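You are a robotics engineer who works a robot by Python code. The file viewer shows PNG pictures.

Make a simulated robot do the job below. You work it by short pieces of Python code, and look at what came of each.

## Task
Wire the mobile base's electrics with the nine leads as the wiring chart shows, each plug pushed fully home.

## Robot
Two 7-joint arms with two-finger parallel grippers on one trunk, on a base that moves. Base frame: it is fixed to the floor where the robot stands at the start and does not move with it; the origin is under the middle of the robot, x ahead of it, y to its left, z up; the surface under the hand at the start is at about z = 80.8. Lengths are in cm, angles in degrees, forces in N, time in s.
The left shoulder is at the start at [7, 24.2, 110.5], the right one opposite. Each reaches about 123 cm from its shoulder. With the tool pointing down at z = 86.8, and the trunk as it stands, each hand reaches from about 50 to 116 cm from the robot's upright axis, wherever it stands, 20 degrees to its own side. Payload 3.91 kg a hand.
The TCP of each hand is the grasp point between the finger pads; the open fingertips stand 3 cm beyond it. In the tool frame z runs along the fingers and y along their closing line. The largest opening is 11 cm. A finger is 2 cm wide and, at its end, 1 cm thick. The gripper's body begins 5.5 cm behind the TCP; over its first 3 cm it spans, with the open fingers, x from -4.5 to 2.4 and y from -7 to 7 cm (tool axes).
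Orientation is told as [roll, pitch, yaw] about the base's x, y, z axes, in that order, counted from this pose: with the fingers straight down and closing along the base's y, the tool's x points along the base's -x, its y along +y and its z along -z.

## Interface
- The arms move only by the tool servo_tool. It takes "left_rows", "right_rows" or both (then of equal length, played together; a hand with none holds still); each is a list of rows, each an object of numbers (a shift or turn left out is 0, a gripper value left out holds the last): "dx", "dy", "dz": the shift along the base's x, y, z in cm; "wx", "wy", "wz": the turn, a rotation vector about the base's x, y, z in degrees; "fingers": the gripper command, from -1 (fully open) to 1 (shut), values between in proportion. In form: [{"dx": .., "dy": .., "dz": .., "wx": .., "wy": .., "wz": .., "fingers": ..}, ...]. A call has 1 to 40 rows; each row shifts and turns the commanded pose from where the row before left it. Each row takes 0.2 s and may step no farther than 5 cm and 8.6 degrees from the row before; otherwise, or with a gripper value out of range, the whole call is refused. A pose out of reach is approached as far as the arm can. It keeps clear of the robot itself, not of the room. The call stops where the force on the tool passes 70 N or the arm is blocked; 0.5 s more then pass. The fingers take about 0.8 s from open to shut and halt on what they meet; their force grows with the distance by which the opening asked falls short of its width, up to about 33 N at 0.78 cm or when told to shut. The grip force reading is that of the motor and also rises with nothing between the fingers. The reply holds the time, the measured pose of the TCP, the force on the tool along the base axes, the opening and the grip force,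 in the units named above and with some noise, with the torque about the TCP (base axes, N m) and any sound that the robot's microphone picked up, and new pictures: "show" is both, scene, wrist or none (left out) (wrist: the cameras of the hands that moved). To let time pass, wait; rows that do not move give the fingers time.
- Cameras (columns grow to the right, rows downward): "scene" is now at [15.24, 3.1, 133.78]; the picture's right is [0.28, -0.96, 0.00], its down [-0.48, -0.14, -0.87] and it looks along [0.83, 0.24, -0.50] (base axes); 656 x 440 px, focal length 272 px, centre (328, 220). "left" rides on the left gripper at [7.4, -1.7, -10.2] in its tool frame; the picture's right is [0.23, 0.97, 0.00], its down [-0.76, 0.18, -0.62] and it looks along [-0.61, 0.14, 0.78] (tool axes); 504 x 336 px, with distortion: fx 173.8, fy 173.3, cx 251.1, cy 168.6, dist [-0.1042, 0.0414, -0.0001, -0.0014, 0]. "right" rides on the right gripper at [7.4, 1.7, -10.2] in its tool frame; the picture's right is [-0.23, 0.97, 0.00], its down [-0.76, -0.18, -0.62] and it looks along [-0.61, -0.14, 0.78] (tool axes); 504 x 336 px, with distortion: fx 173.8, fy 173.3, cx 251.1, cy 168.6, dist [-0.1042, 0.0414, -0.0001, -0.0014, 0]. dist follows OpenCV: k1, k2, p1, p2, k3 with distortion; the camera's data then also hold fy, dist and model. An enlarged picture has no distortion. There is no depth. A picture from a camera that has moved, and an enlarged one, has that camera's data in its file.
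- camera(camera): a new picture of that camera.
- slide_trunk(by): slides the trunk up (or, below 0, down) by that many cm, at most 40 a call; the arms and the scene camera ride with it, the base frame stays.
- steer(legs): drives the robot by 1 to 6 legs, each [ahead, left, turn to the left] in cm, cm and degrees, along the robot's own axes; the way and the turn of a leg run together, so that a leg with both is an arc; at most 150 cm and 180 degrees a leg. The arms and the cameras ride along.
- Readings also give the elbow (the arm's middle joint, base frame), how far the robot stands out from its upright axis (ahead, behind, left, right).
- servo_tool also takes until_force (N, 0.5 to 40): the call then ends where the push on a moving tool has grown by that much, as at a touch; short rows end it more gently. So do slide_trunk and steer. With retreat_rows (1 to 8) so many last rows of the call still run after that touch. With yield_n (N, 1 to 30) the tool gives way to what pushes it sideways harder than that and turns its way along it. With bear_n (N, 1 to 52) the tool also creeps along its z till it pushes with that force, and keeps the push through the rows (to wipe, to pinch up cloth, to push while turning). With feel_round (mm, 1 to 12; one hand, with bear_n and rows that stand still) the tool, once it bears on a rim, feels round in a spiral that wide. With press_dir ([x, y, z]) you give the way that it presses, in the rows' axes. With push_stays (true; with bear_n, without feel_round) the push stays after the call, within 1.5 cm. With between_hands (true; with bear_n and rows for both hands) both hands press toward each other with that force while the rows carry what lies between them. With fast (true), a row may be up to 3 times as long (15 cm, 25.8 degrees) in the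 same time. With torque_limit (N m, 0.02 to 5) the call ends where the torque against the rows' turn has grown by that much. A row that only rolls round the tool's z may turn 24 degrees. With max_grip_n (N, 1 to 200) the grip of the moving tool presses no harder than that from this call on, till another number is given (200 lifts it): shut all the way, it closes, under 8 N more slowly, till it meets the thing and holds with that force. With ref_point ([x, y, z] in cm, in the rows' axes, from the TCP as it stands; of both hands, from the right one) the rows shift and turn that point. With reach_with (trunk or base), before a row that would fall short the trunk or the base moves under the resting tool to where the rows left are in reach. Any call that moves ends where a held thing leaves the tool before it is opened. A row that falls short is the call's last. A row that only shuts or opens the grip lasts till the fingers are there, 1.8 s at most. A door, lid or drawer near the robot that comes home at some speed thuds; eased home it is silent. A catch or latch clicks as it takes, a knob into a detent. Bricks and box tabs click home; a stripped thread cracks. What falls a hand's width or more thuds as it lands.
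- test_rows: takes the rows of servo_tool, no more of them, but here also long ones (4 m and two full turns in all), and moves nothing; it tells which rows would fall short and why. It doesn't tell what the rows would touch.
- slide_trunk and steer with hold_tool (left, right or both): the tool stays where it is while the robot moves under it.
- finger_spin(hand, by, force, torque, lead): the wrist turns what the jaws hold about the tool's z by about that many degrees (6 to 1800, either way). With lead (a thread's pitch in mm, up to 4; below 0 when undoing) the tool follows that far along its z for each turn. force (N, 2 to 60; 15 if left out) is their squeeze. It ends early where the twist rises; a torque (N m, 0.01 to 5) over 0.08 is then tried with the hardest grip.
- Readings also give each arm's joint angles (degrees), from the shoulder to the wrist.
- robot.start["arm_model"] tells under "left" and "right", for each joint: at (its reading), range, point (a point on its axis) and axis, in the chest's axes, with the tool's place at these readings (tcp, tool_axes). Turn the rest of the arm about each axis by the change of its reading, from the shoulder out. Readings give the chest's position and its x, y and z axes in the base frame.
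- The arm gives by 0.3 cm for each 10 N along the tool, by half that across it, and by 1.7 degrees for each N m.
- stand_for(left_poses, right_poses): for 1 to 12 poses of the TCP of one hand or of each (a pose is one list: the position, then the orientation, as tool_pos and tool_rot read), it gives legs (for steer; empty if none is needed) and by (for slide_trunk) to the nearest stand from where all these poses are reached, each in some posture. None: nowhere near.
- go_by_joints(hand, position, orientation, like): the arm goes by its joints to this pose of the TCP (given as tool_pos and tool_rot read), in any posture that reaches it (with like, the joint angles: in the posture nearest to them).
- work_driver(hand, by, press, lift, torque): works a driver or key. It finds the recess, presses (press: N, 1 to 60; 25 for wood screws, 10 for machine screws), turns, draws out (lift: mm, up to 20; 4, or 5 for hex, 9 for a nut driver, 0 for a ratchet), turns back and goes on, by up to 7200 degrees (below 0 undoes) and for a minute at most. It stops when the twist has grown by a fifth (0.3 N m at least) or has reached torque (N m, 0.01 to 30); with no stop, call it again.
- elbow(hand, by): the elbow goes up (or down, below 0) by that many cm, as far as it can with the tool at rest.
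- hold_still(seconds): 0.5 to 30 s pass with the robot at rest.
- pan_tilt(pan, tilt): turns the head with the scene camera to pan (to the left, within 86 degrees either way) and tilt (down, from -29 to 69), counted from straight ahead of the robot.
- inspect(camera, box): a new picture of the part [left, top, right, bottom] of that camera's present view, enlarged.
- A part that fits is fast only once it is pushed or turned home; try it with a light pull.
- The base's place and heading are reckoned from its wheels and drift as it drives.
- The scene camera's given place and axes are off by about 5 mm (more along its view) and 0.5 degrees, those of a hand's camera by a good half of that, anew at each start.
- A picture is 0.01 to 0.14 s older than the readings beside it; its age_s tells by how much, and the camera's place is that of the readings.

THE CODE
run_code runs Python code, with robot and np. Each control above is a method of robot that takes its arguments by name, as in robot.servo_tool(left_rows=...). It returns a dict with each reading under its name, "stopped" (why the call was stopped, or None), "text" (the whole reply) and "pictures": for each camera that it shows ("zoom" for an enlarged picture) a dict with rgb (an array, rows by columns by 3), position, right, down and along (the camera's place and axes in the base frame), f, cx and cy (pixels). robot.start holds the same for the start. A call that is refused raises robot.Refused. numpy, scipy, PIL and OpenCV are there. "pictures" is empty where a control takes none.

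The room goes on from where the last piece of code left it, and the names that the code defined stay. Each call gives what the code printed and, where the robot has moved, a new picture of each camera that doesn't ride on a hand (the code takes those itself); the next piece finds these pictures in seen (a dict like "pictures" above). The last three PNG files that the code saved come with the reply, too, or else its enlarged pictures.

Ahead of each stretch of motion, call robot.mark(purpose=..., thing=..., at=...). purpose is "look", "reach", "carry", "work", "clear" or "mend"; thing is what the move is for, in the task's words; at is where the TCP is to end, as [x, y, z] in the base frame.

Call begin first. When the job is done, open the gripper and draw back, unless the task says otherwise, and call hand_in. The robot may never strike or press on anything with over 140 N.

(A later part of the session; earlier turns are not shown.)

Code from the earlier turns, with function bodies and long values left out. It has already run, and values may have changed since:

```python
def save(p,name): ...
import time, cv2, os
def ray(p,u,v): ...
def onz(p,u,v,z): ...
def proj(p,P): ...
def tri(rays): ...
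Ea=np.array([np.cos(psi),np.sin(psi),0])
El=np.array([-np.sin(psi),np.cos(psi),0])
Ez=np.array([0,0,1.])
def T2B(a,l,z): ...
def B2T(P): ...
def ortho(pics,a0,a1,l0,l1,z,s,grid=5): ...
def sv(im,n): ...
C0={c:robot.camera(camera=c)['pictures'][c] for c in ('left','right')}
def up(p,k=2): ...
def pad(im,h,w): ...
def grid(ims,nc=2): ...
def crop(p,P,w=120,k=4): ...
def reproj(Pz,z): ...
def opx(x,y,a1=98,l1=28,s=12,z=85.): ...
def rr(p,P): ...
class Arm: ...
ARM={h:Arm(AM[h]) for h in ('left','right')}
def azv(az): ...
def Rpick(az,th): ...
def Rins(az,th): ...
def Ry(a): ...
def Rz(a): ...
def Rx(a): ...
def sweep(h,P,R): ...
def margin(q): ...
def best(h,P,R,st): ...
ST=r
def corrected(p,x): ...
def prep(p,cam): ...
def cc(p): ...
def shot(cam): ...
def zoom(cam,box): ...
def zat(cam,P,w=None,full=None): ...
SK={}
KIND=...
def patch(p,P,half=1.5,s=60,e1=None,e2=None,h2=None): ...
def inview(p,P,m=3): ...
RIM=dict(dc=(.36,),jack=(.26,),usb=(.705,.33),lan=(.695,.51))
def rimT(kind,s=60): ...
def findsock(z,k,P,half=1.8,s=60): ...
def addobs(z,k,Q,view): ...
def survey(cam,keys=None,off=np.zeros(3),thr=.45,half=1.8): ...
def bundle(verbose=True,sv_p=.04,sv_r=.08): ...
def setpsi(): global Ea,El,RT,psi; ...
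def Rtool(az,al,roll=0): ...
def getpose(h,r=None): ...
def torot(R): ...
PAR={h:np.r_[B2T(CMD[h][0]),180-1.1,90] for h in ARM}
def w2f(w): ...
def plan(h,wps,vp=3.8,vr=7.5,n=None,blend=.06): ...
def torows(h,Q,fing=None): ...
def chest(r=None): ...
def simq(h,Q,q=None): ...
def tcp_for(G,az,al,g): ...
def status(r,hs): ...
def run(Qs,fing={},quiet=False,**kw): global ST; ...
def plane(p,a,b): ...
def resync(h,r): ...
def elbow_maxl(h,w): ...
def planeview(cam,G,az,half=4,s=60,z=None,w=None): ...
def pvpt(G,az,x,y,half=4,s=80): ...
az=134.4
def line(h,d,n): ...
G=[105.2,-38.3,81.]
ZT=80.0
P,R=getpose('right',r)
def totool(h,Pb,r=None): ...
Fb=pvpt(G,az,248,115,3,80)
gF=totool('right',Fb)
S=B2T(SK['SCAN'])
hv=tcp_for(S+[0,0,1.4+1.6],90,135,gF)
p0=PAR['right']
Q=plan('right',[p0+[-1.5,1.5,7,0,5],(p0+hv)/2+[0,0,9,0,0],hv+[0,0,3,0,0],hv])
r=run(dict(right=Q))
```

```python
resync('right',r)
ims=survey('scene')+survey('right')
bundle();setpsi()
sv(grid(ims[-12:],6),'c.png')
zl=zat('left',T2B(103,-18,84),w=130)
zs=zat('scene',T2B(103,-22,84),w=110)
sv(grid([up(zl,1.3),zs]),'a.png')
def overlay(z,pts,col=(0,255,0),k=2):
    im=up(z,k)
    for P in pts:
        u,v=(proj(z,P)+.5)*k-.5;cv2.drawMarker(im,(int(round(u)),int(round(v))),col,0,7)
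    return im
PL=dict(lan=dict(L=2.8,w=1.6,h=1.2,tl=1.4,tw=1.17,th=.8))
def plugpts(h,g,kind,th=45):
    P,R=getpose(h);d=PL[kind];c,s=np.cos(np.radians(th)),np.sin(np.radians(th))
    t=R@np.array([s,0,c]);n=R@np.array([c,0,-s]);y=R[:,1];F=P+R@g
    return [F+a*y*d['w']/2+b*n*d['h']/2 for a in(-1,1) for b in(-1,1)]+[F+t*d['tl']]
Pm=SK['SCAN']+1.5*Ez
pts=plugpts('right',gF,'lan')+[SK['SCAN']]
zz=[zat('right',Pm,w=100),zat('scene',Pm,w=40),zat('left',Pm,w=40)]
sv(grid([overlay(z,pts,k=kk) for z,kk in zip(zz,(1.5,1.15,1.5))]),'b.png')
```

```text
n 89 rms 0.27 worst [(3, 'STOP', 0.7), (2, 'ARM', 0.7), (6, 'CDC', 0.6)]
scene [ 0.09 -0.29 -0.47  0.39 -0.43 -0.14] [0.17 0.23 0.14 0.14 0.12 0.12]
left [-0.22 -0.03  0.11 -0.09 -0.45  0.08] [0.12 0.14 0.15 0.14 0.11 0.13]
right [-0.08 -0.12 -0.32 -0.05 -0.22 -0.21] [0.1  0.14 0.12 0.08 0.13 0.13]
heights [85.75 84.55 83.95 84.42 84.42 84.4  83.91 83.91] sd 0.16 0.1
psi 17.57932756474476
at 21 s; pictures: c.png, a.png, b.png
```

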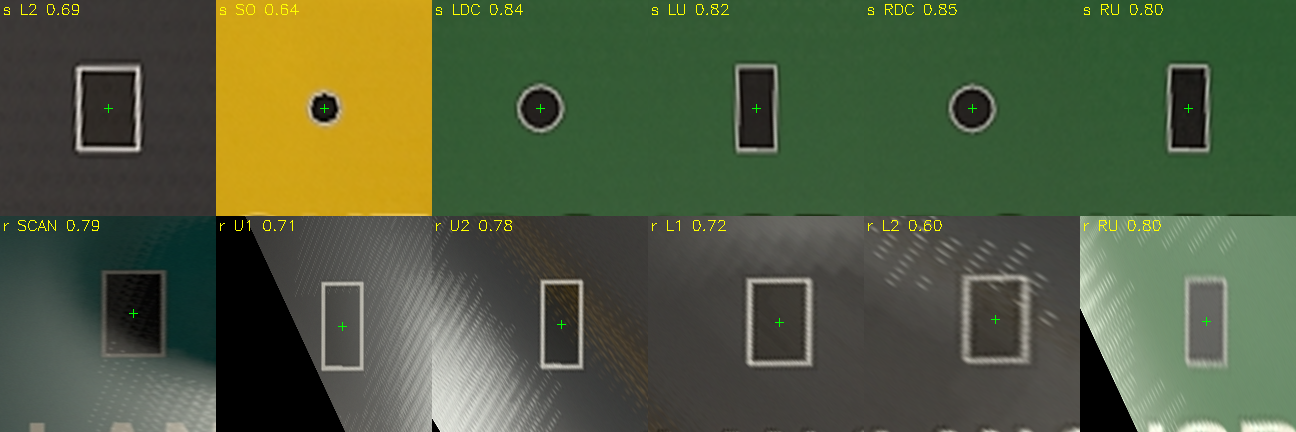

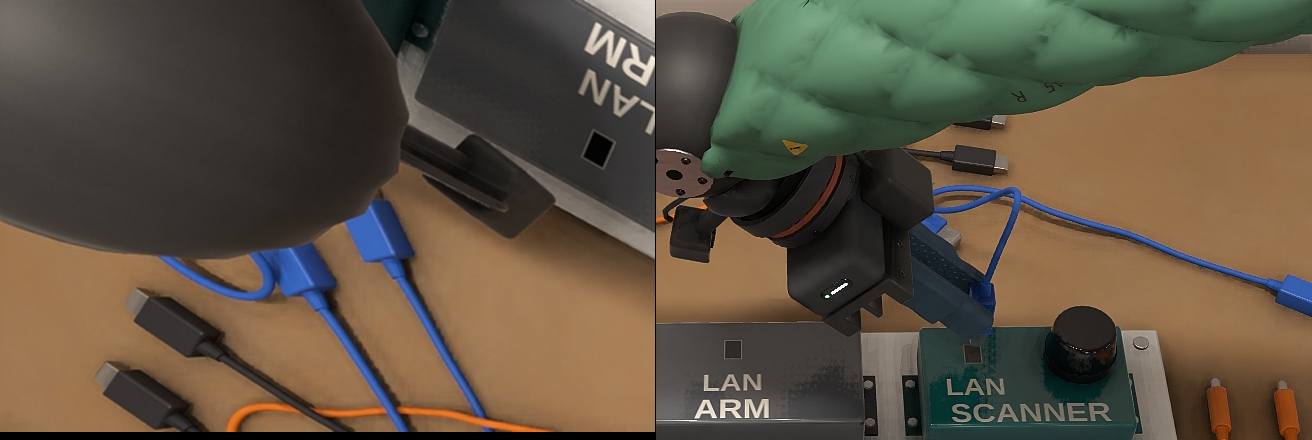

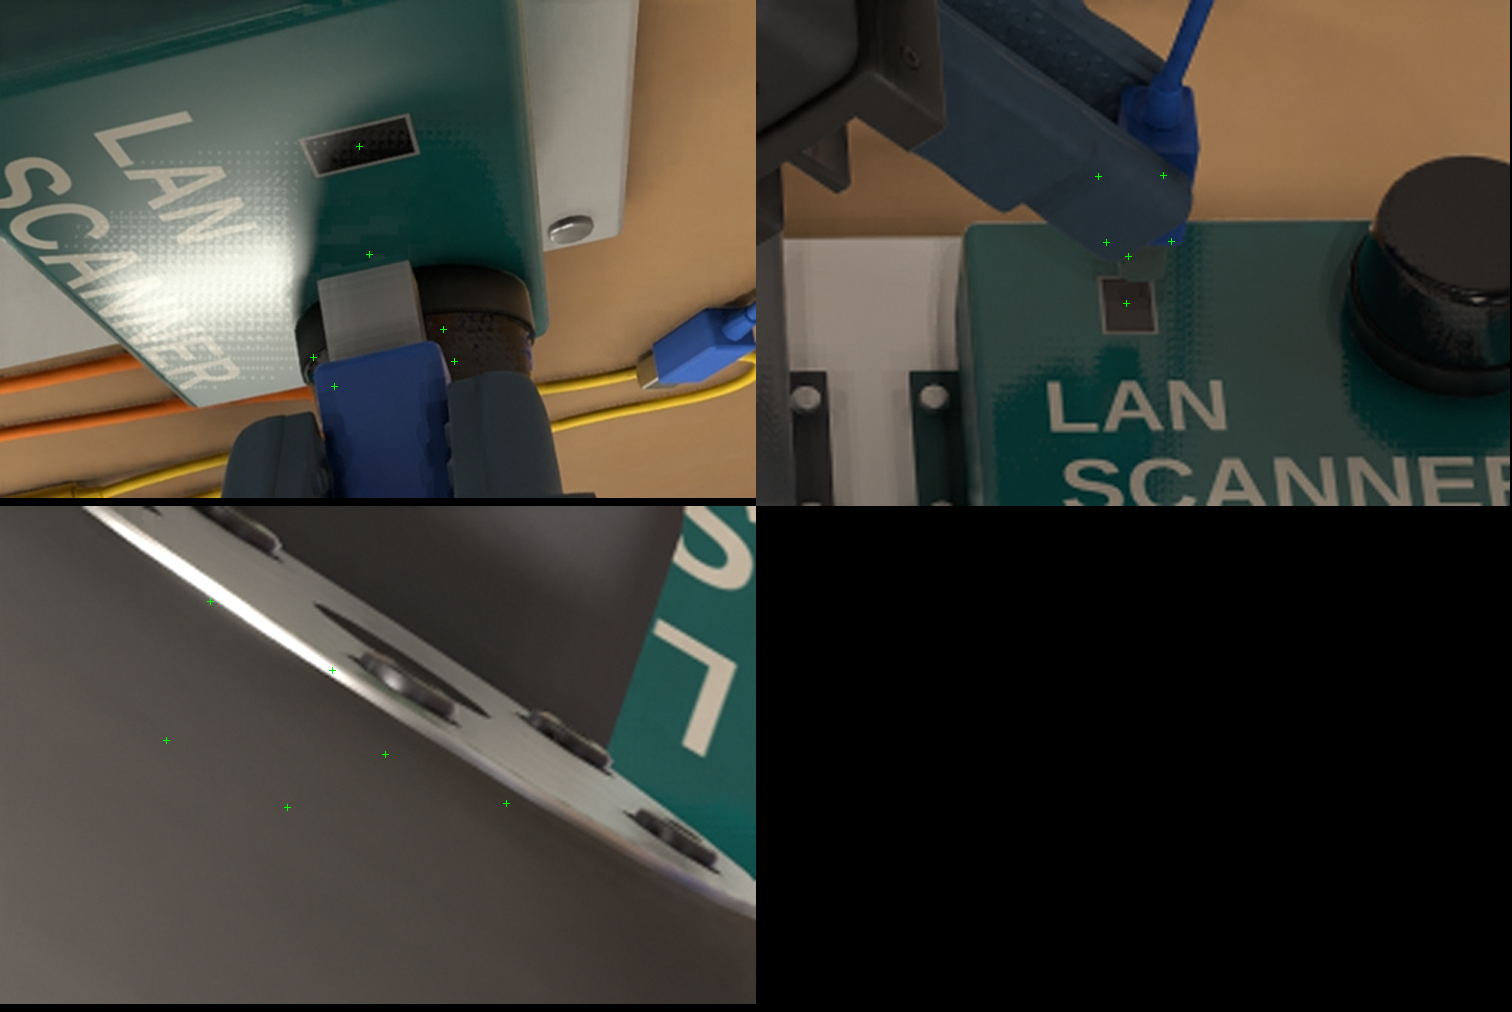

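```python
def frame(h,hold):
    """plug frame in base: front-face centre F, tip direction t, n (toward hand camera), y"""
    P,R=getpose(h);th=np.radians(hold['th']);c,s=np.cos(th),np.sin(th)
    t=R@np.array([s,0,c]);n=R@np.array([c,0,-s]);return P+R@hold['g'],t,n,R[:,1]
def wire(F,t,n,y,kind):
    d=PL[kind];segs=[]
    def prism(w,hh,t0,t1,rnd):
        if rnd: c=[(np.cos(a)*w/2,np.sin(a)*w/2) for a in np.linspace(0,2*np.pi,24,endpoint=False)]
        else: c=[(w/2,hh/2),(-w/2,hh/2),(-w/2,-hh/2),(w/2,-hh/2)]
        A=[F+a*y+b*n+t0*t for a,b in c];B=[p+(t1-t0)*t for p in A]
        for i in range(len(c)):
            segs.extend([(A[i],A[i-1]),(B[i],B[i-1])])
            if not rnd or i%6==0: segs.append((A[i],B[i]))
    rnd=kind in('dc','jack')
    prism(d['w'],d['h'],-d['L'],0,rnd);prism(d['tw'],d['th'],0,d['tl'],rnd)
    segs.append((F-d['L']*t,F-(d['L']+.9)*t))
    return segs
def rimsegs(k):
    r=RIM[KIND[k]];S=SK[k]
    c=[S+r[0]*(np.cos(a)*Ea+np.sin(a)*El) for a in np.linspace(0,2*np.pi,20,endpoint=False)] if len(r)==1 else [S+a*r[0]*Ea+b*r[1]*El for a,b in((1,1),(1,-1),(-1,-1),(-1,1))]
    return [(c[i],c[i-1]) for i in range(len(c))]
def look(z,P,half,segs=(),N=600,gain=1.,upv=Ez):
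    """virtual upright view of z centred on P, half = half width in cm at P"""
    z=cc(z);d=P-z['position'];D=np.linalg.norm(d);d/=D;e1=upv-d*(upv@d);e1/=np.linalg.norm(e1);e2=np.cross(e1,d)
    s=N/2/half;im=patch(z,P,half+1e-6,s,e1,e2)[:N,:N]
    if gain!=1: im=(255*(im/255.)**(1/gain)).astype(np.uint8)
    im=np.ascontiguousarray(im);ov=im.copy()
    def px(Q):
        q=Q-z['position'];q=q*D/(q@d);return (int(16*(N/2-q@e2*s-.5)),int(16*(N/2-q@e1*s-.5)))
    for a,b in segs: cv2.line(ov,px(a),px(b),(255,255,0),1,cv2.LINE_AA,4)
    return cv2.addWeighted(im,.4,ov,.6,0)
HOLD={'right':dict(kind='lan',g=gF.copy(),th=45.)}
def tn(th): return np.array([np.sin(np.radians(th)),0,np.cos(np.radians(th))]),np.array([np.cos(np.radians(th)),0,-np.sin(np.radians(th))])
def adj(h,dt=0,dn=0,dy=0,dth=0):
    H=HOLD[h];t,n=tn(H['th']);H['g']=H['g']+dt*t+dn*n+[0,dy,0];H['th']+=dth
adj('right',dn=-.25)
fr=frame('right',HOLD['right']);segs=wire(*fr,'lan')+rimsegs('SCAN');Pm=fr[0]-.3*Ez
zz=[zat('right',Pm,w=130),zat('scene',Pm)]
sv(grid([look(z,Pm,3.4,sg,N=700,gain=1.5) for sg in ((),segs) for z in zz]),'b.png')
```

```text
at 21 s; pictures: b.png
```

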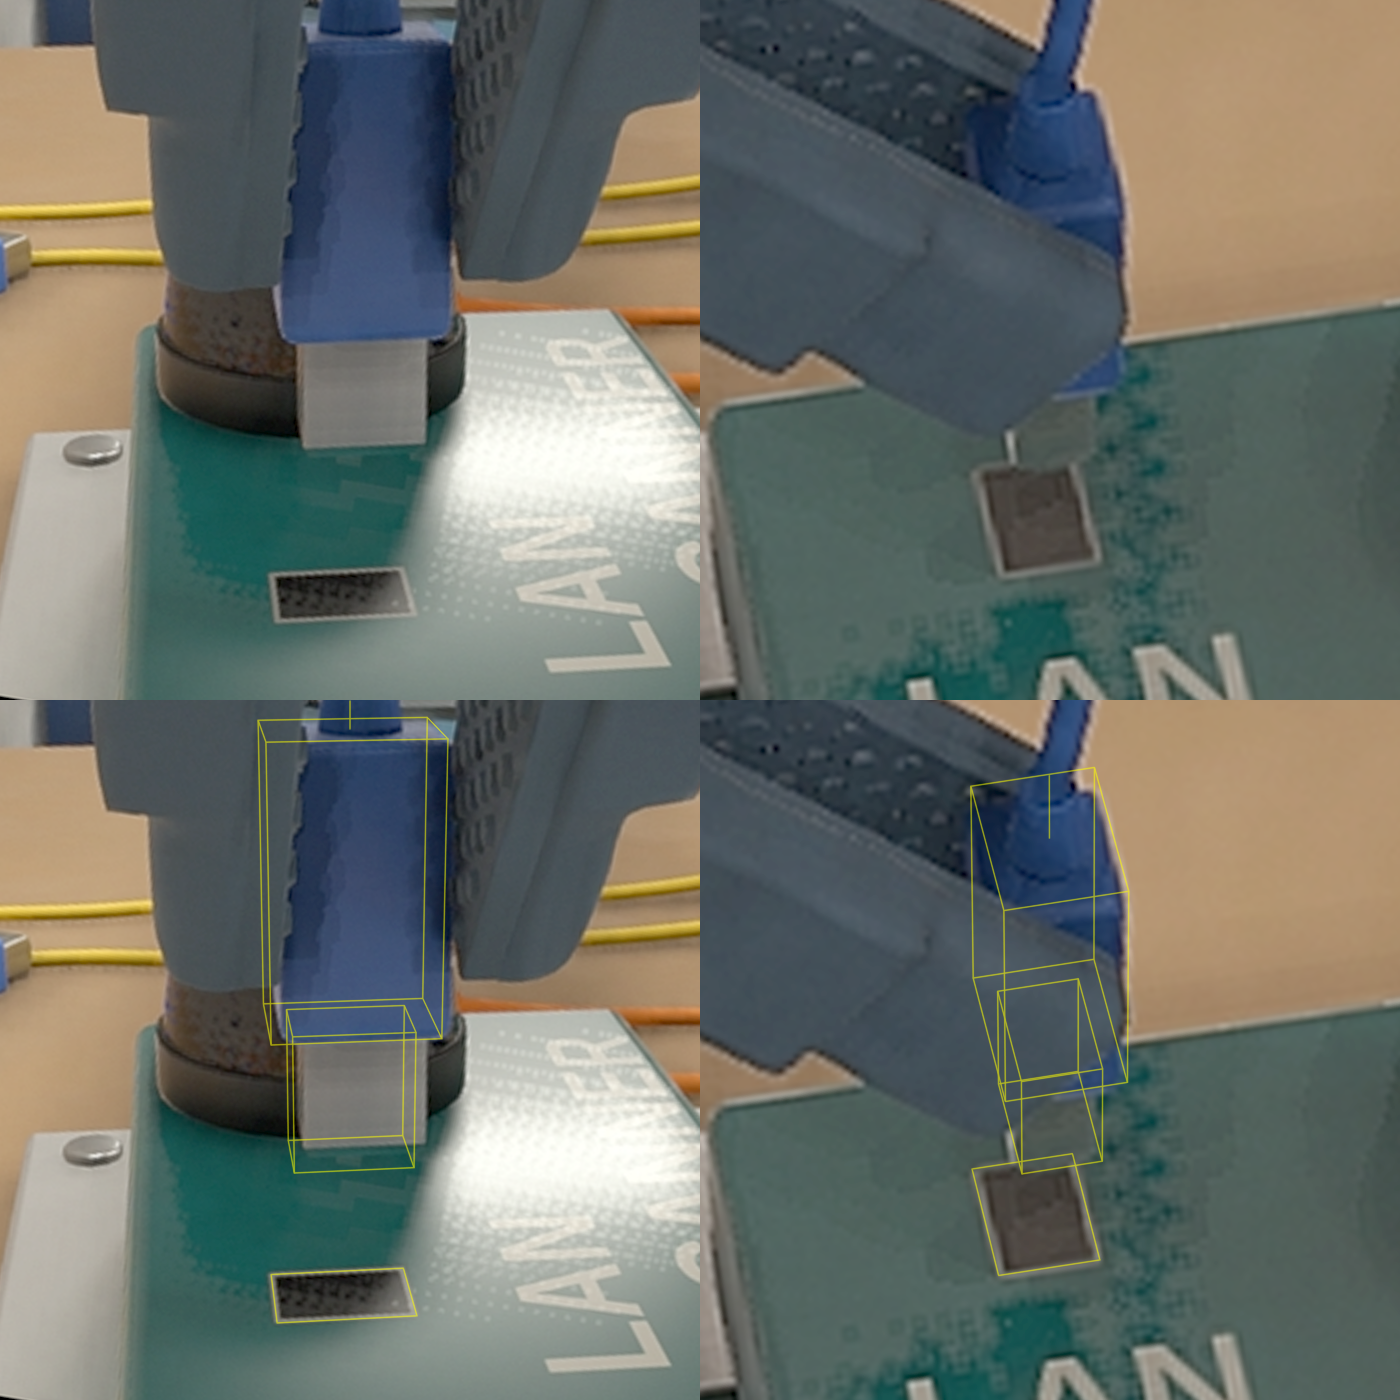

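```python
adj('right',dn=.09,dy=-.09)
PL['lan'].update(tl=1.35)
def goal(h,k,dz,az):
    H=HOLD[h];return tcp_for(B2T(SK[k])+[0,0,dz],az,90+H['th'],H['g'])
def check(h,k,cams=None,half=3.2,both=False,N=700,gain=1.5):
    fr=frame(h,HOLD[h]);segs=wire(*fr,HOLD[h]['kind'])+(rimsegs(k) if k else []);Pm=fr[0]+.0*fr[1]
    zz=[zat(c,Pm,w=130 if c==h else None) for c in (cams or (h,'scene'))]
    if k: print('front - socket',B2T(fr[0]-SK[k]),'axis',B2T(fr[1]),'y',B2T(fr[3]))
    sv(grid([look(z,Pm,half,sg,N=N,gain=gain) for sg in (((),segs) if both else (segs,)) for z in zz],len(zz)),'b.png')
    return zz
gl=goal('right','SCAN',1.35+.25,90)
robot.mark(purpose='work',thing='blue plug into SCANNER: LAN',at=T2B(*goal('right','SCAN',0,90)[:3]).tolist())
r=run(dict(right=plan('right',[gl],vp=.8)))
zz=check('right','SCAN',both=True)
```

```text
t=23.0 stopped=None
 right tcp [ 92.47 -18.13  88.94] err [-0.04 -0.13  0.02] rot [-0.2   0.07 -0.15] F [-0.03  0.22 -0.1 ] w 1.48 gf 33.2
   q [  82.   16. -118.   89. -108.  104.  -12.] elbow [ 77.61 -45.73 128.65]
  NOTE right joints allow a turn about the tool's z of: [190.0, -160.0] | stops so far: 1
front - socket [-0.05 -0.14  1.63] axis [-0. -0. -1.] y [ 1. -0. -0.]
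at 23 s; pictures: scene, b.png
```

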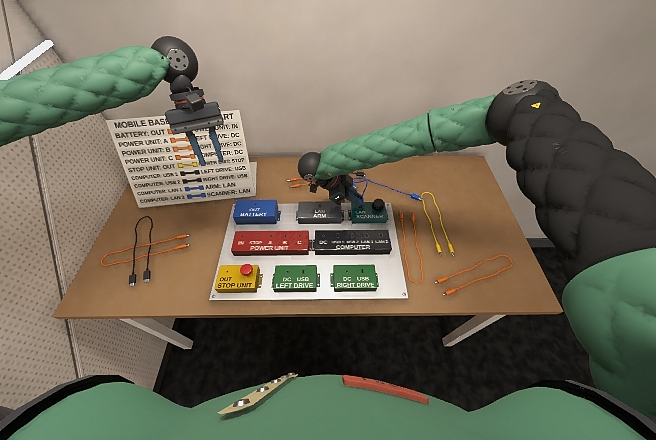

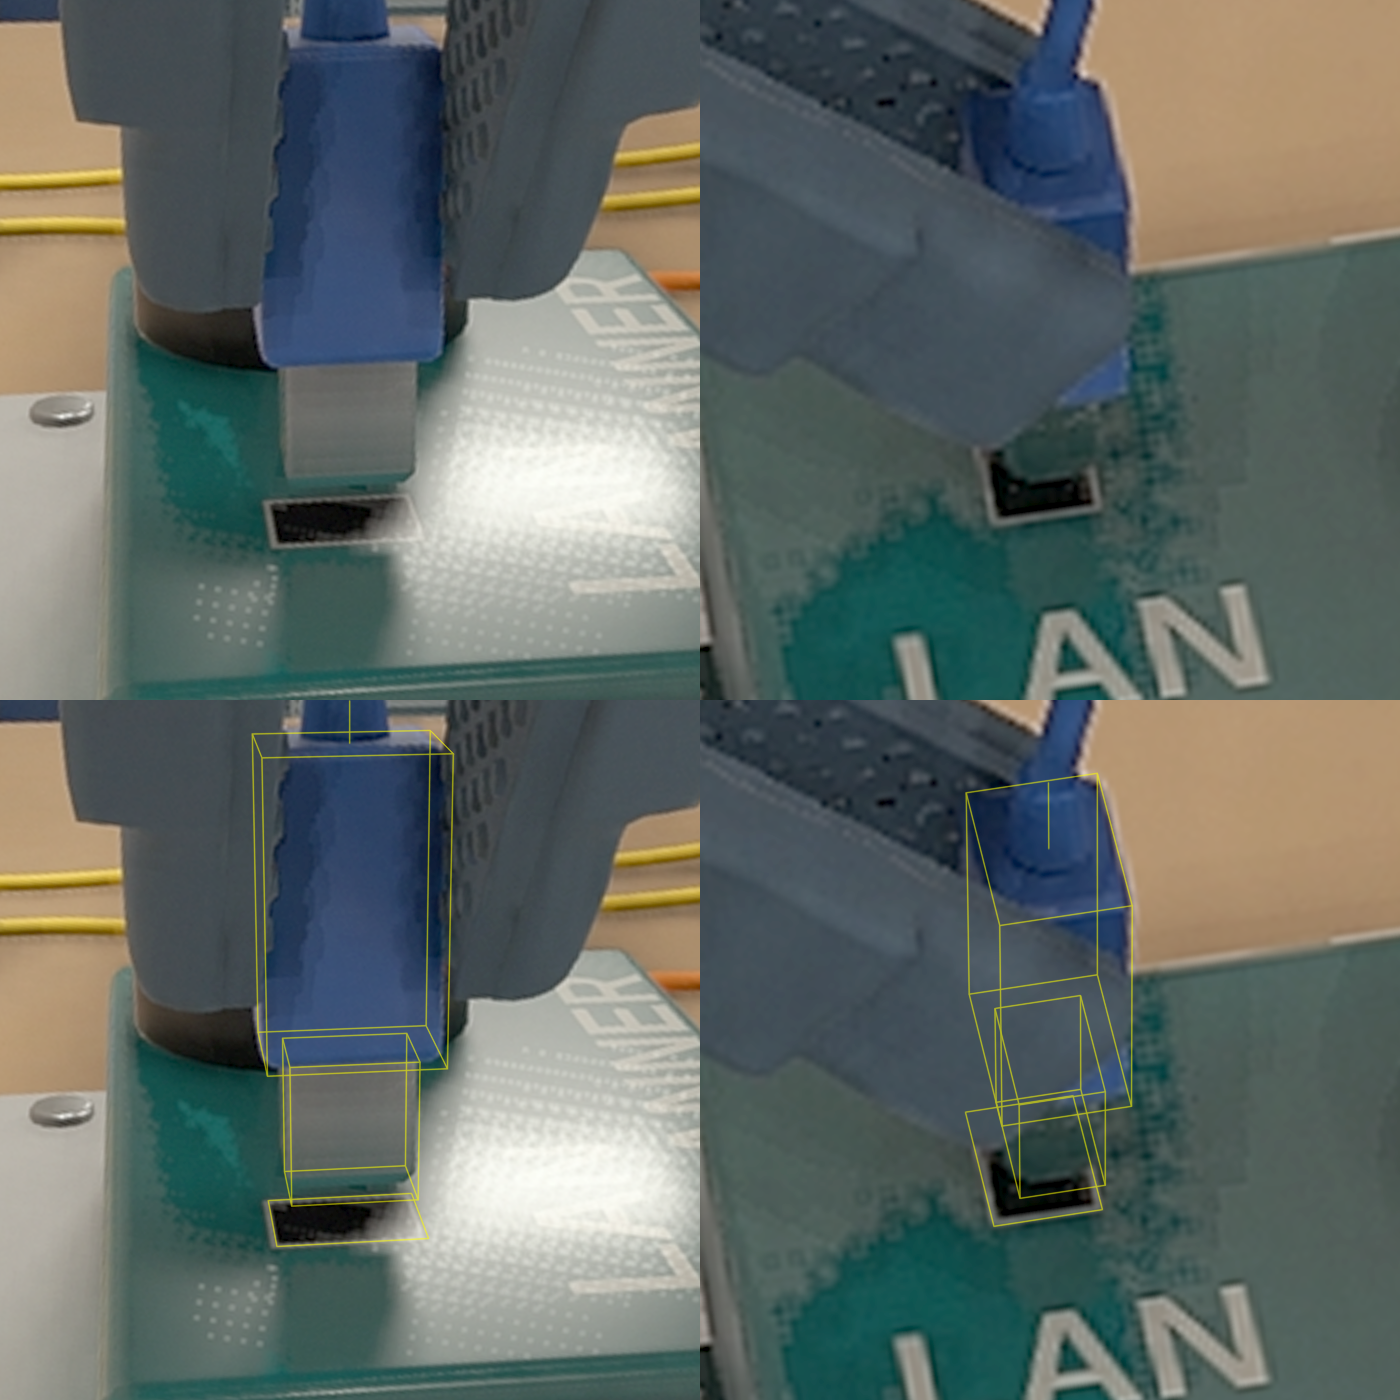

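```python
def off(h,k): return B2T(frame(h,HOLD[h])[0]-SK[k])
def pushrows(h,corr,depth,step=.15):
    n=int(np.ceil(depth/step));Q=[]
    for i in range(n+1): Q.append(PAR[h]+[corr[0],corr[1],-depth*i/n-.03,0,0])
    return np.array(Q)
r=run(dict(right=pushrows('right',[.03,.13],1.9)),until_force=12)
zz=check('right','SCAN',both=True)
```

```text
t=26.1 stopped=None
 right tcp [ 92.53 -17.99  87.24] err [-0.01 -0.12  0.25] rot [-0.7  -0.07 -0.01] F [-0.66 -2.73  7.6 ] w 1.48 gf 32.9
   q [  81.   15. -118.   87. -109.  103.  -12.] elbow [ 77.79 -44.82 127.59]
  NOTE right joints allow a turn about the tool's z of: [190.0, -160.0] | heard: snap | stops so far: 1
front - socket [ 0.02 -0.03 -0.05] axis [ 0.   -0.01 -1.  ] y [ 1. -0.  0.]
at 26 s; pictures: scene, b.png
```

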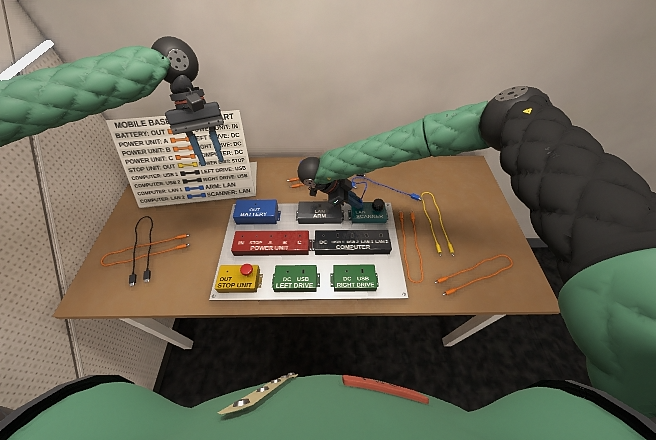

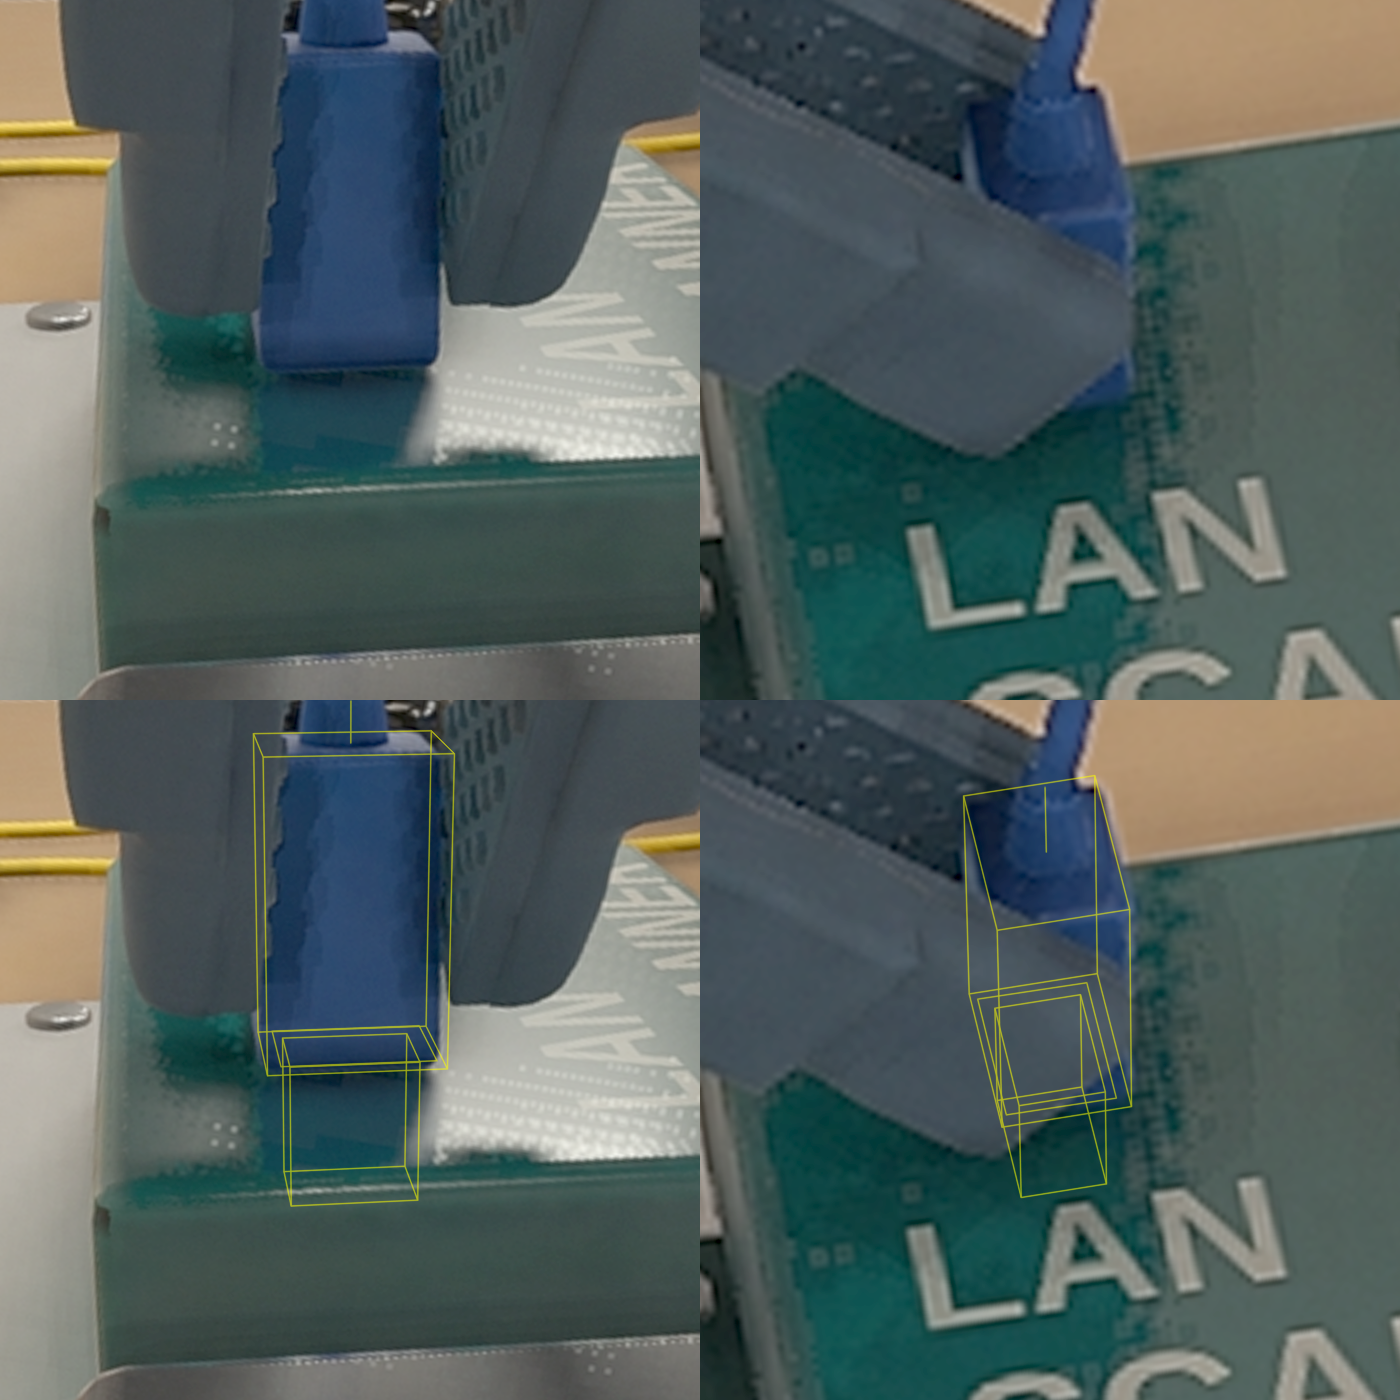

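```python
r=run(dict(right=np.vstack([line('right',[0,-.08,.4],2)]+[line('right',[0,-.08,.4],1)]*2)))
print(off('right','SCAN'))
S=shot('scene')
tl=[zoom('scene',[u0,v0,u0+110,v0+74]) for v0 in (145,205) for u0 in (270,365)]
sv(ortho([S]+tl,76,124,-56,10,80.6,18),'a.png')
```

```text
t=27.0 stopped=None
 right tcp [ 92.54 -18.04  87.26] err [-0.   -0.1  -0.13] rot [-0.    0.07 -0.05] F [ 0.41  0.29 -5.8 ] w 1.48 gf 33.2
   q [  81.   15. -118.   88. -109.  103.  -12.] elbow [ 77.8  -45.42 127.62]
  NOTE right joints allow a turn about the tool's z of: [190.0, -160.0] | stops so far: 1
[ 0.02 -0.05 -0.06]
at 27 s; pictures: scene, a.png
```

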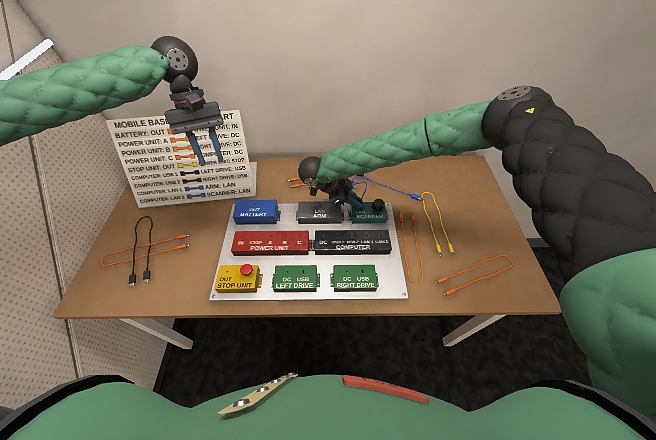

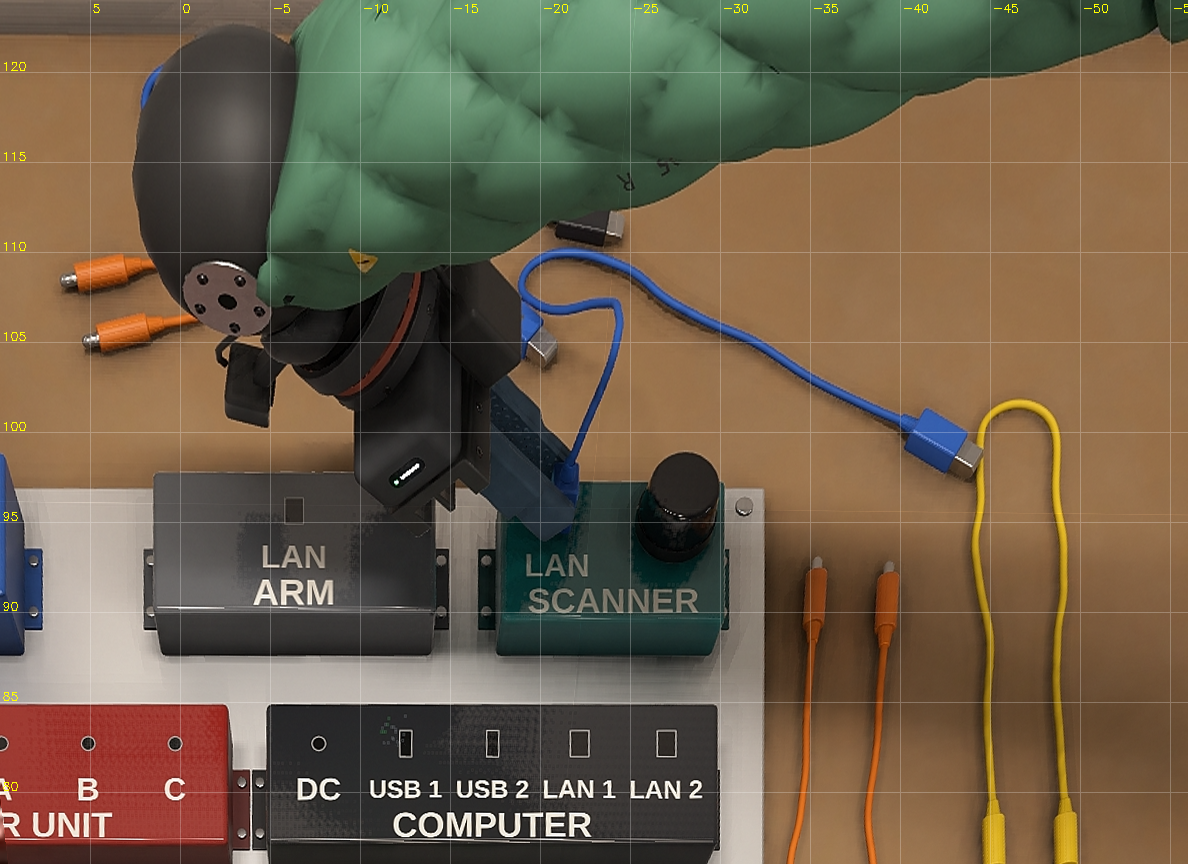

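```python
np.set_printoptions(precision=0)
def back(h,d,up=0):
    return PAR[h]+np.r_[-d*(Rz(np.radians(PAR[h][3]))@Rpick(0,PAR[h][4]))[:,2]+[0,0,up],0,0]
for azp in (239,-121):
    hov=tcp_for([99.5,-41.7,ZT+6],azp,45,[-1,0,3])
    ins=tcp_for(B2T(SK['L2'])+[0,0,3],azp+31,135,gF)
    b=back('right',6,1)
    Q=plan('right',[b,np.r_[92,-20,106,b[3]*.7+azp*.3,100],hov+[-2,-1,8,np.sign(90-azp)*25,10],hov,ins])
    print(azp,len(Q));print(simq('right',Q)[::4])
np.set_printoptions(precision=2)
```

```text
239 41
[[  81.   14. -118.   86. -109.  103.  -13.    0.   78.  -45.  127.]
 [  86.   17. -115.   95. -109.  100.  -19.    0.   78.  -47.  132.]
 [  91.   30. -110.  107. -109.   85.  -44.    0.   74.  -58.  137.]
 [  91.   39. -107.  106.  -97.   75.  -81.    0.   70.  -66.  137.]
 [  88.   42. -106.   96.  -83.   79. -123.    0.   68.  -67.  135.]
 [  87.   38. -110.   84.  -79.   93. -157.    0.   70.  -65.  134.]
 [  92.   34. -126.   79.  -86.   96. -170.    9.   72.  -62.  137.]
 [ 100.   24. -145.   93.  -92.   67. -170.    5.   76.  -54.  144.]
 [ 104.   34. -145.  108. -106.   42. -170.    4.   71.  -62.  146.]
 [ 102.   44. -145.  116. -123.   16. -170.    4.   66.  -70.  143.]
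 [  98.   47. -145.  113. -162.  -11. -140.    3.   64.  -72.  140.]]
-121 48
[[  81.   14. -118.   86. -109.  103.  -13.    0.   78.  -44.  127.]
 [  83.   16. -110.   88. -100.  106.   -5.    0.   78.  -46.  130.]
 [  82.   26. -100.   94.  -92.  100.   16.    0.   75.  -55.  130.]
 [  82.   35.  -94.  101.  -92.   90.   40.    0.   71.  -62.  131.]
 [  80.   42.  -93.  105. -100.   82.   66.    0.   68.  -67.  130.]
 [  79.   45.  -94.  107. -113.   81.   94.    0.   65.  -70.  129.]
 [  77.   45.  -96.  104. -121.   89.  121.    0.   65.  -70.  128.]
 [  76.   42.  -96.   96. -122.  101.  143.    0.   67.  -67.  127.]
 [  71.   34.  -95.   79. -117.  111.  161.    0.   70.  -61.  122.]
 [  66.   40.  -89.   91. -115.   98.  165.    0.   66.  -66.  120.]
 [  59.   51.  -82.  106. -111.   75.  158.    0.   58.  -73.  119.]
 [  50.   58.  -76.  112.  -95.   52.  137.    0.   50.  -78.  118.]]
at 27 s; pictures: none, as the robot has not moved
```

```python
def release(h,w):
    return run({h:line(h,[0,0,-.12],1)},fing={h:w},quiet=True)
azp=-121
hov=tcp_for([100,-41.2,ZT+5],azp,45,[-1,0,3]);b=back('right',6,1)
Q=plan('right',[b,np.r_[92,-17,102,40,110],np.r_[99,-34,99,-80,70],hov],vr=8.2)
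print(len(Q),robot.test_rows(right_rows=torows('right',Q)[:40])['text'])
robot.mark(purpose='clear',thing='blue plug in SCANNER: LAN',at=T2B(*b[:3]).tolist())
release('right',2.9)
Q=plan('right',[b,np.r_[92,-17,102,40,110],np.r_[99,-34,99,-80,70],hov],vr=8.2)
robot.mark(purpose='reach',thing='blue lead, second plug',at=T2B(*hov[:3]).tolist())
r=run(dict(right=Q))
G=[99.6,-42,81.1]
sv(grid([planeview('right',G,azp,4,70),planeview('scene',G,azp,4,70)]),'b.png')
sv(up(shot('right'),2),'a.png')
```

```text
33 every row is in reach
t=34.9 stopped=None
 right tcp [100.72 -40.13  87.9 ] err [-0.   -0.14  0.07] rot [-0.33  0.03 -0.14] F [ 0.1  -0.66 -0.9 ] w 2.86 gf 0.0
   q [  79.   28. -112.   72. -102.  105.  168.] elbow [ 72.98 -56.97 126.41]
  NOTE right joints allow a turn about the tool's z of: [10.0, -340.0] | stops so far: 1
at 35 s; pictures: scene, b.png, a.png
```

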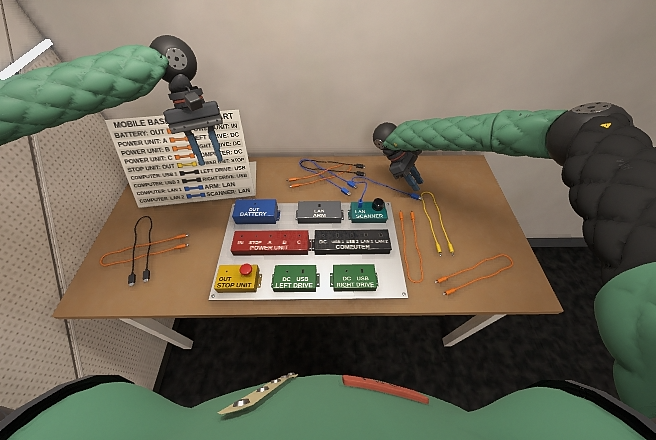

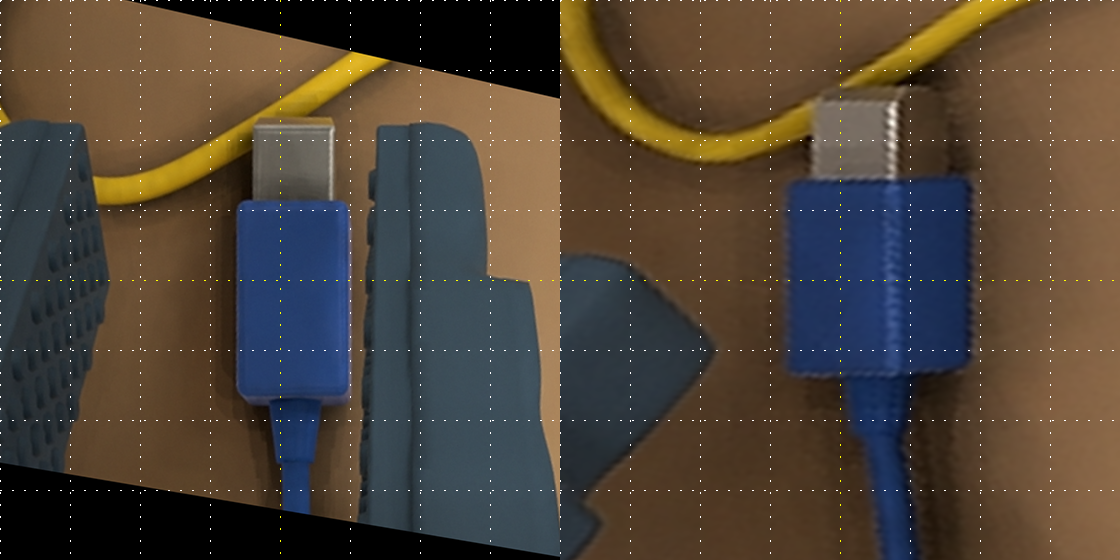

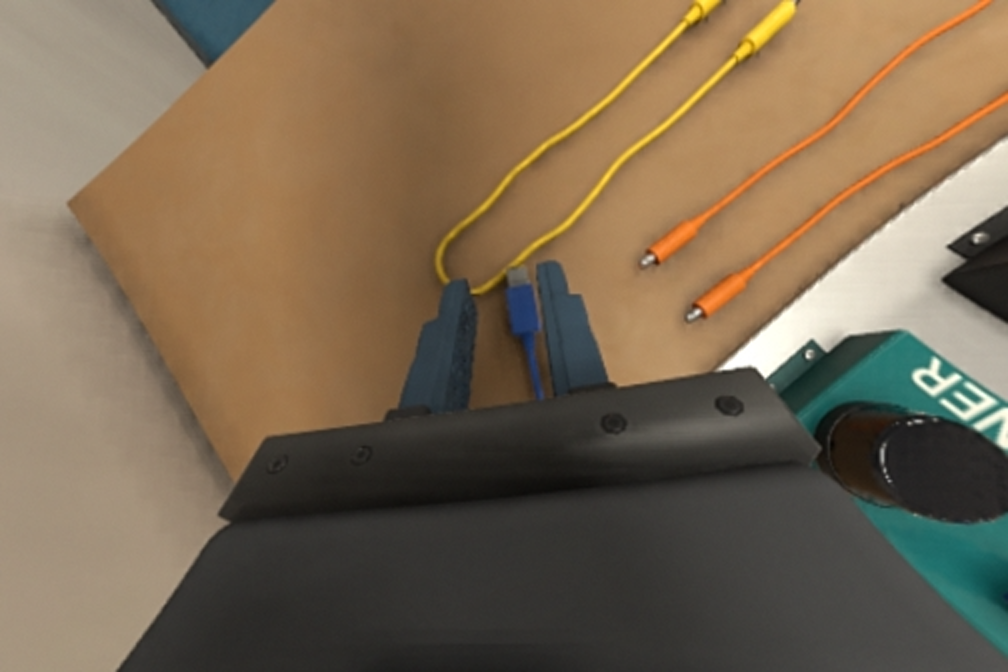

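```python
def grasp(h,F,az,th=45,bk=2.0,zc=None,w=None,thing='plug',close=True):
    zc=ZT if zc is None else zc
    t=azv(az)[:2];g=tcp_for([*(np.array(F[:2])-bk*t),zc+.45],az,th,[-1,0,3])
    robot.mark(purpose='reach',thing=thing,at=T2B(*g[:3]).tolist())
    d=PAR[h][2]-g[2];wp=[np.r_[g[:2],g[2]+min(2.,d/2),g[3:]],g]
    r=run({h:plan(h,wp,vp=2.2)},fing={h:w} if w else {},quiet=True)
    if r['stopped']: return r
    P,R=getpose(h,r);e=B2T(P)-g[:3]
    Q=line(h,[0,0,-.7],7);Q[:,:2]-=e[:2]*.7
    r=run({h:Q},until_force=3,quiet=True)
    P,R=getpose(h,r);print('corner',B2T(P+R@np.array([-1,0,3.])))
    if close: r=run({h:line(h,[0,0,0],1)},fing={h:0})
    return r
F=B2T(pvpt(G,azp,293,200,4,70));print(F)
g=tcp_for([*(F[:2]-2*azv(azp)[:2]),ZT],azp,45,[-1,0,3])
print(robot.test_rows(right_rows=torows('right',plan('right',[g])))['text'])
r=grasp('right',F,azp,thing='blue lead, second plug')
def sethold(h,kind,F,zc,th=45):
    g=totool(h,T2B(F[0],F[1],zc));g[1]=DY[h];HOLD[h]=dict(kind=kind,g=g,th=float(th));print('hold',g)
DY=dict(right=-.05,left=0)
print(HOLD['right']['g'])
sethold('right','lan',F,80.4)
zz=check('right',None,both=True)
```

```text
[ 98.85 -42.88  81.1 ]
every row is in reach
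t=38.3 stopped=stopped in row 7 (right hand): the force on the tool changed by as much as was asked; the commanded pose now lies on the row's line, as far along as the tool got
 right tcp [100.62 -39.99  82.94] err [ 0.02 -0.1   0.36] rot [-0.21  0.04 -0.01] F [ 0.11 -0.98  2.4 ] w 2.86 gf 0.0
   q [  75.   26. -113.   68. -103.  102.  167.] elbow [ 73.05 -55.07 123.48]
  NOTE right joints allow a turn about the tool's z of: [0.0, -330.0] | stops so far: 1 | stopped in row 7 (right hand): the force on the tool changed by as much as was asked; the commanded pose now lies on the row's line, as far along as the tool got
corner [ 99.89 -41.21  80.12]
t=38.8 stopped=None
 right tcp [100.52 -40.03  82.71] err [-0.1  -0.04 -0.23] rot [-0.12 -0.01  0.1 ] F [ 0.02  1.04 -0.1 ] w 1.50 gf 33.1
   q [  75.   26. -113.   68. -103.  102.  167.] elbow [ 73.05 -55.07 123.48]
  NOTE right joints allow a turn about the tool's z of: [0.0, -330.0] | stops so far: 1
[ 0.66 -0.09  4.12]
hold [ 0.68 -0.05  3.98]
at 39 s; pictures: scene, b.png
```

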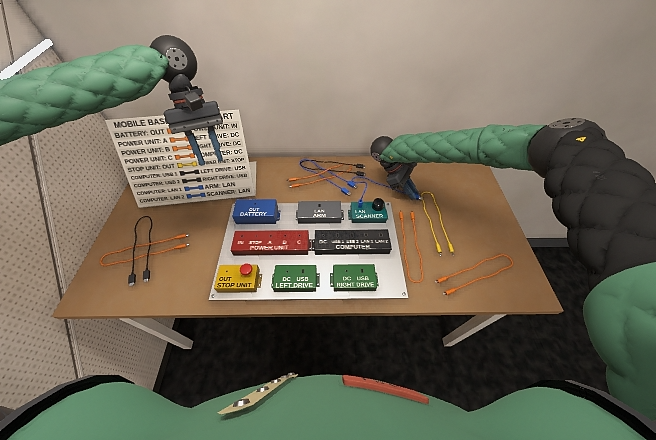

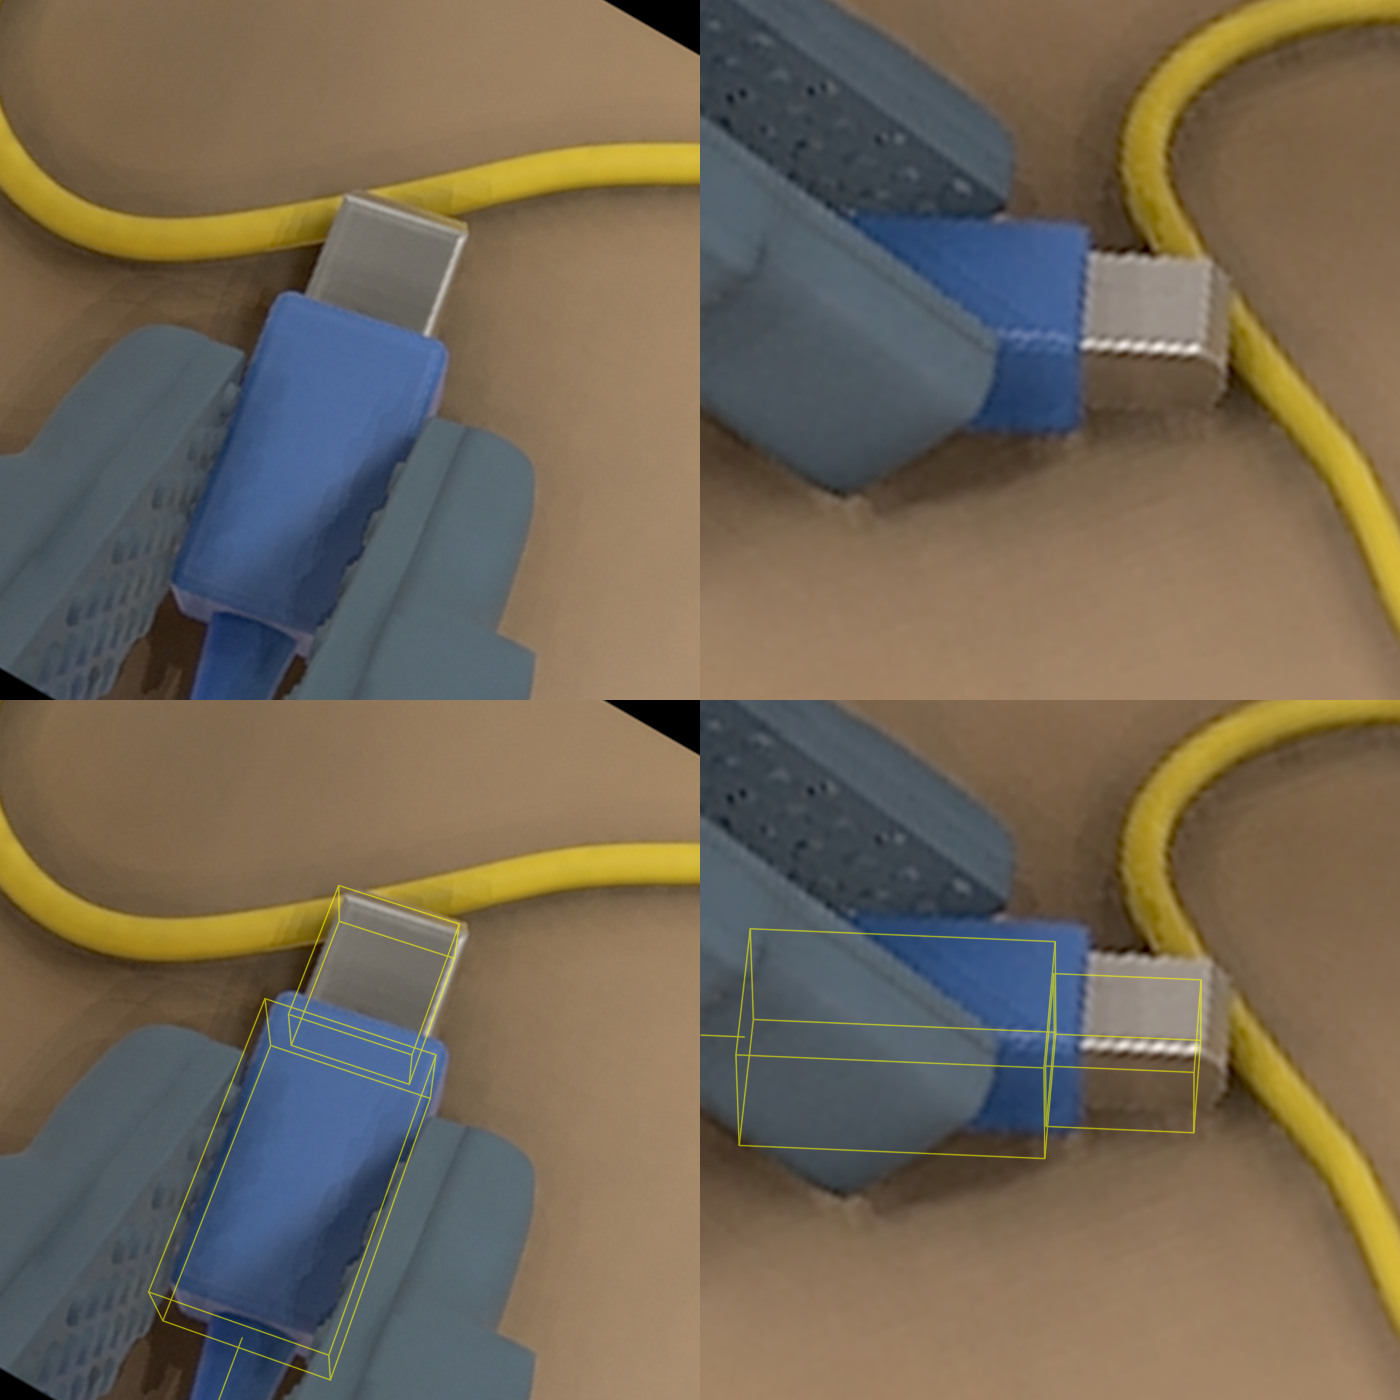

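```python
for i in range(3):
    r=robot.camera(camera='right');p=r['pictures']['right']
    print(list(r.keys())[:6] if i==0 else '',p['position'].tolist(),p['along'].tolist(),r.get('right_tool_pos'),r.get('clock'))
P,R=getpose('right');print(R.T@(p['position']-P),R.T@p['along'],R.T@p['right'],ST['right_tool_pos'])
p=robot.camera(camera='left')['pictures']['left'];P,R=getpose('left');print(R.T@(p['position']-P))
for h in ARM:
    P,R=getpose(h,robot.start);p=C0[h];print(R.T@(p['position']-P))
c,Rc=chest();print(B2T(c+Rc@ARM['right'].fk(ST['right_joint angles'])[0]))
```

```text
['stopped', 'text', 'taken', 'pictures'] [106.62, -5.29, 95.28] [0.1107, -0.1579, -0.9812] None None
 [106.62, -5.29, 95.28] [0.1107, -0.1579, -0.9812] None None
 [106.62, -5.29, 95.28] [0.1107, -0.1579, -0.9812] None None
[  7.43   1.83 -10.37] [-0.61 -0.14  0.78] [-0.23  0.97 -0.  ] [107.92, -7.8, 82.71]
[  7.42  -1.71 -10.29]
[  7.35  -1.54 -10.34]
[  7.36   1.74 -10.27]
[100.07 -40.15  83.56]
at 39 s; pictures: none, as the robot has not moved
```

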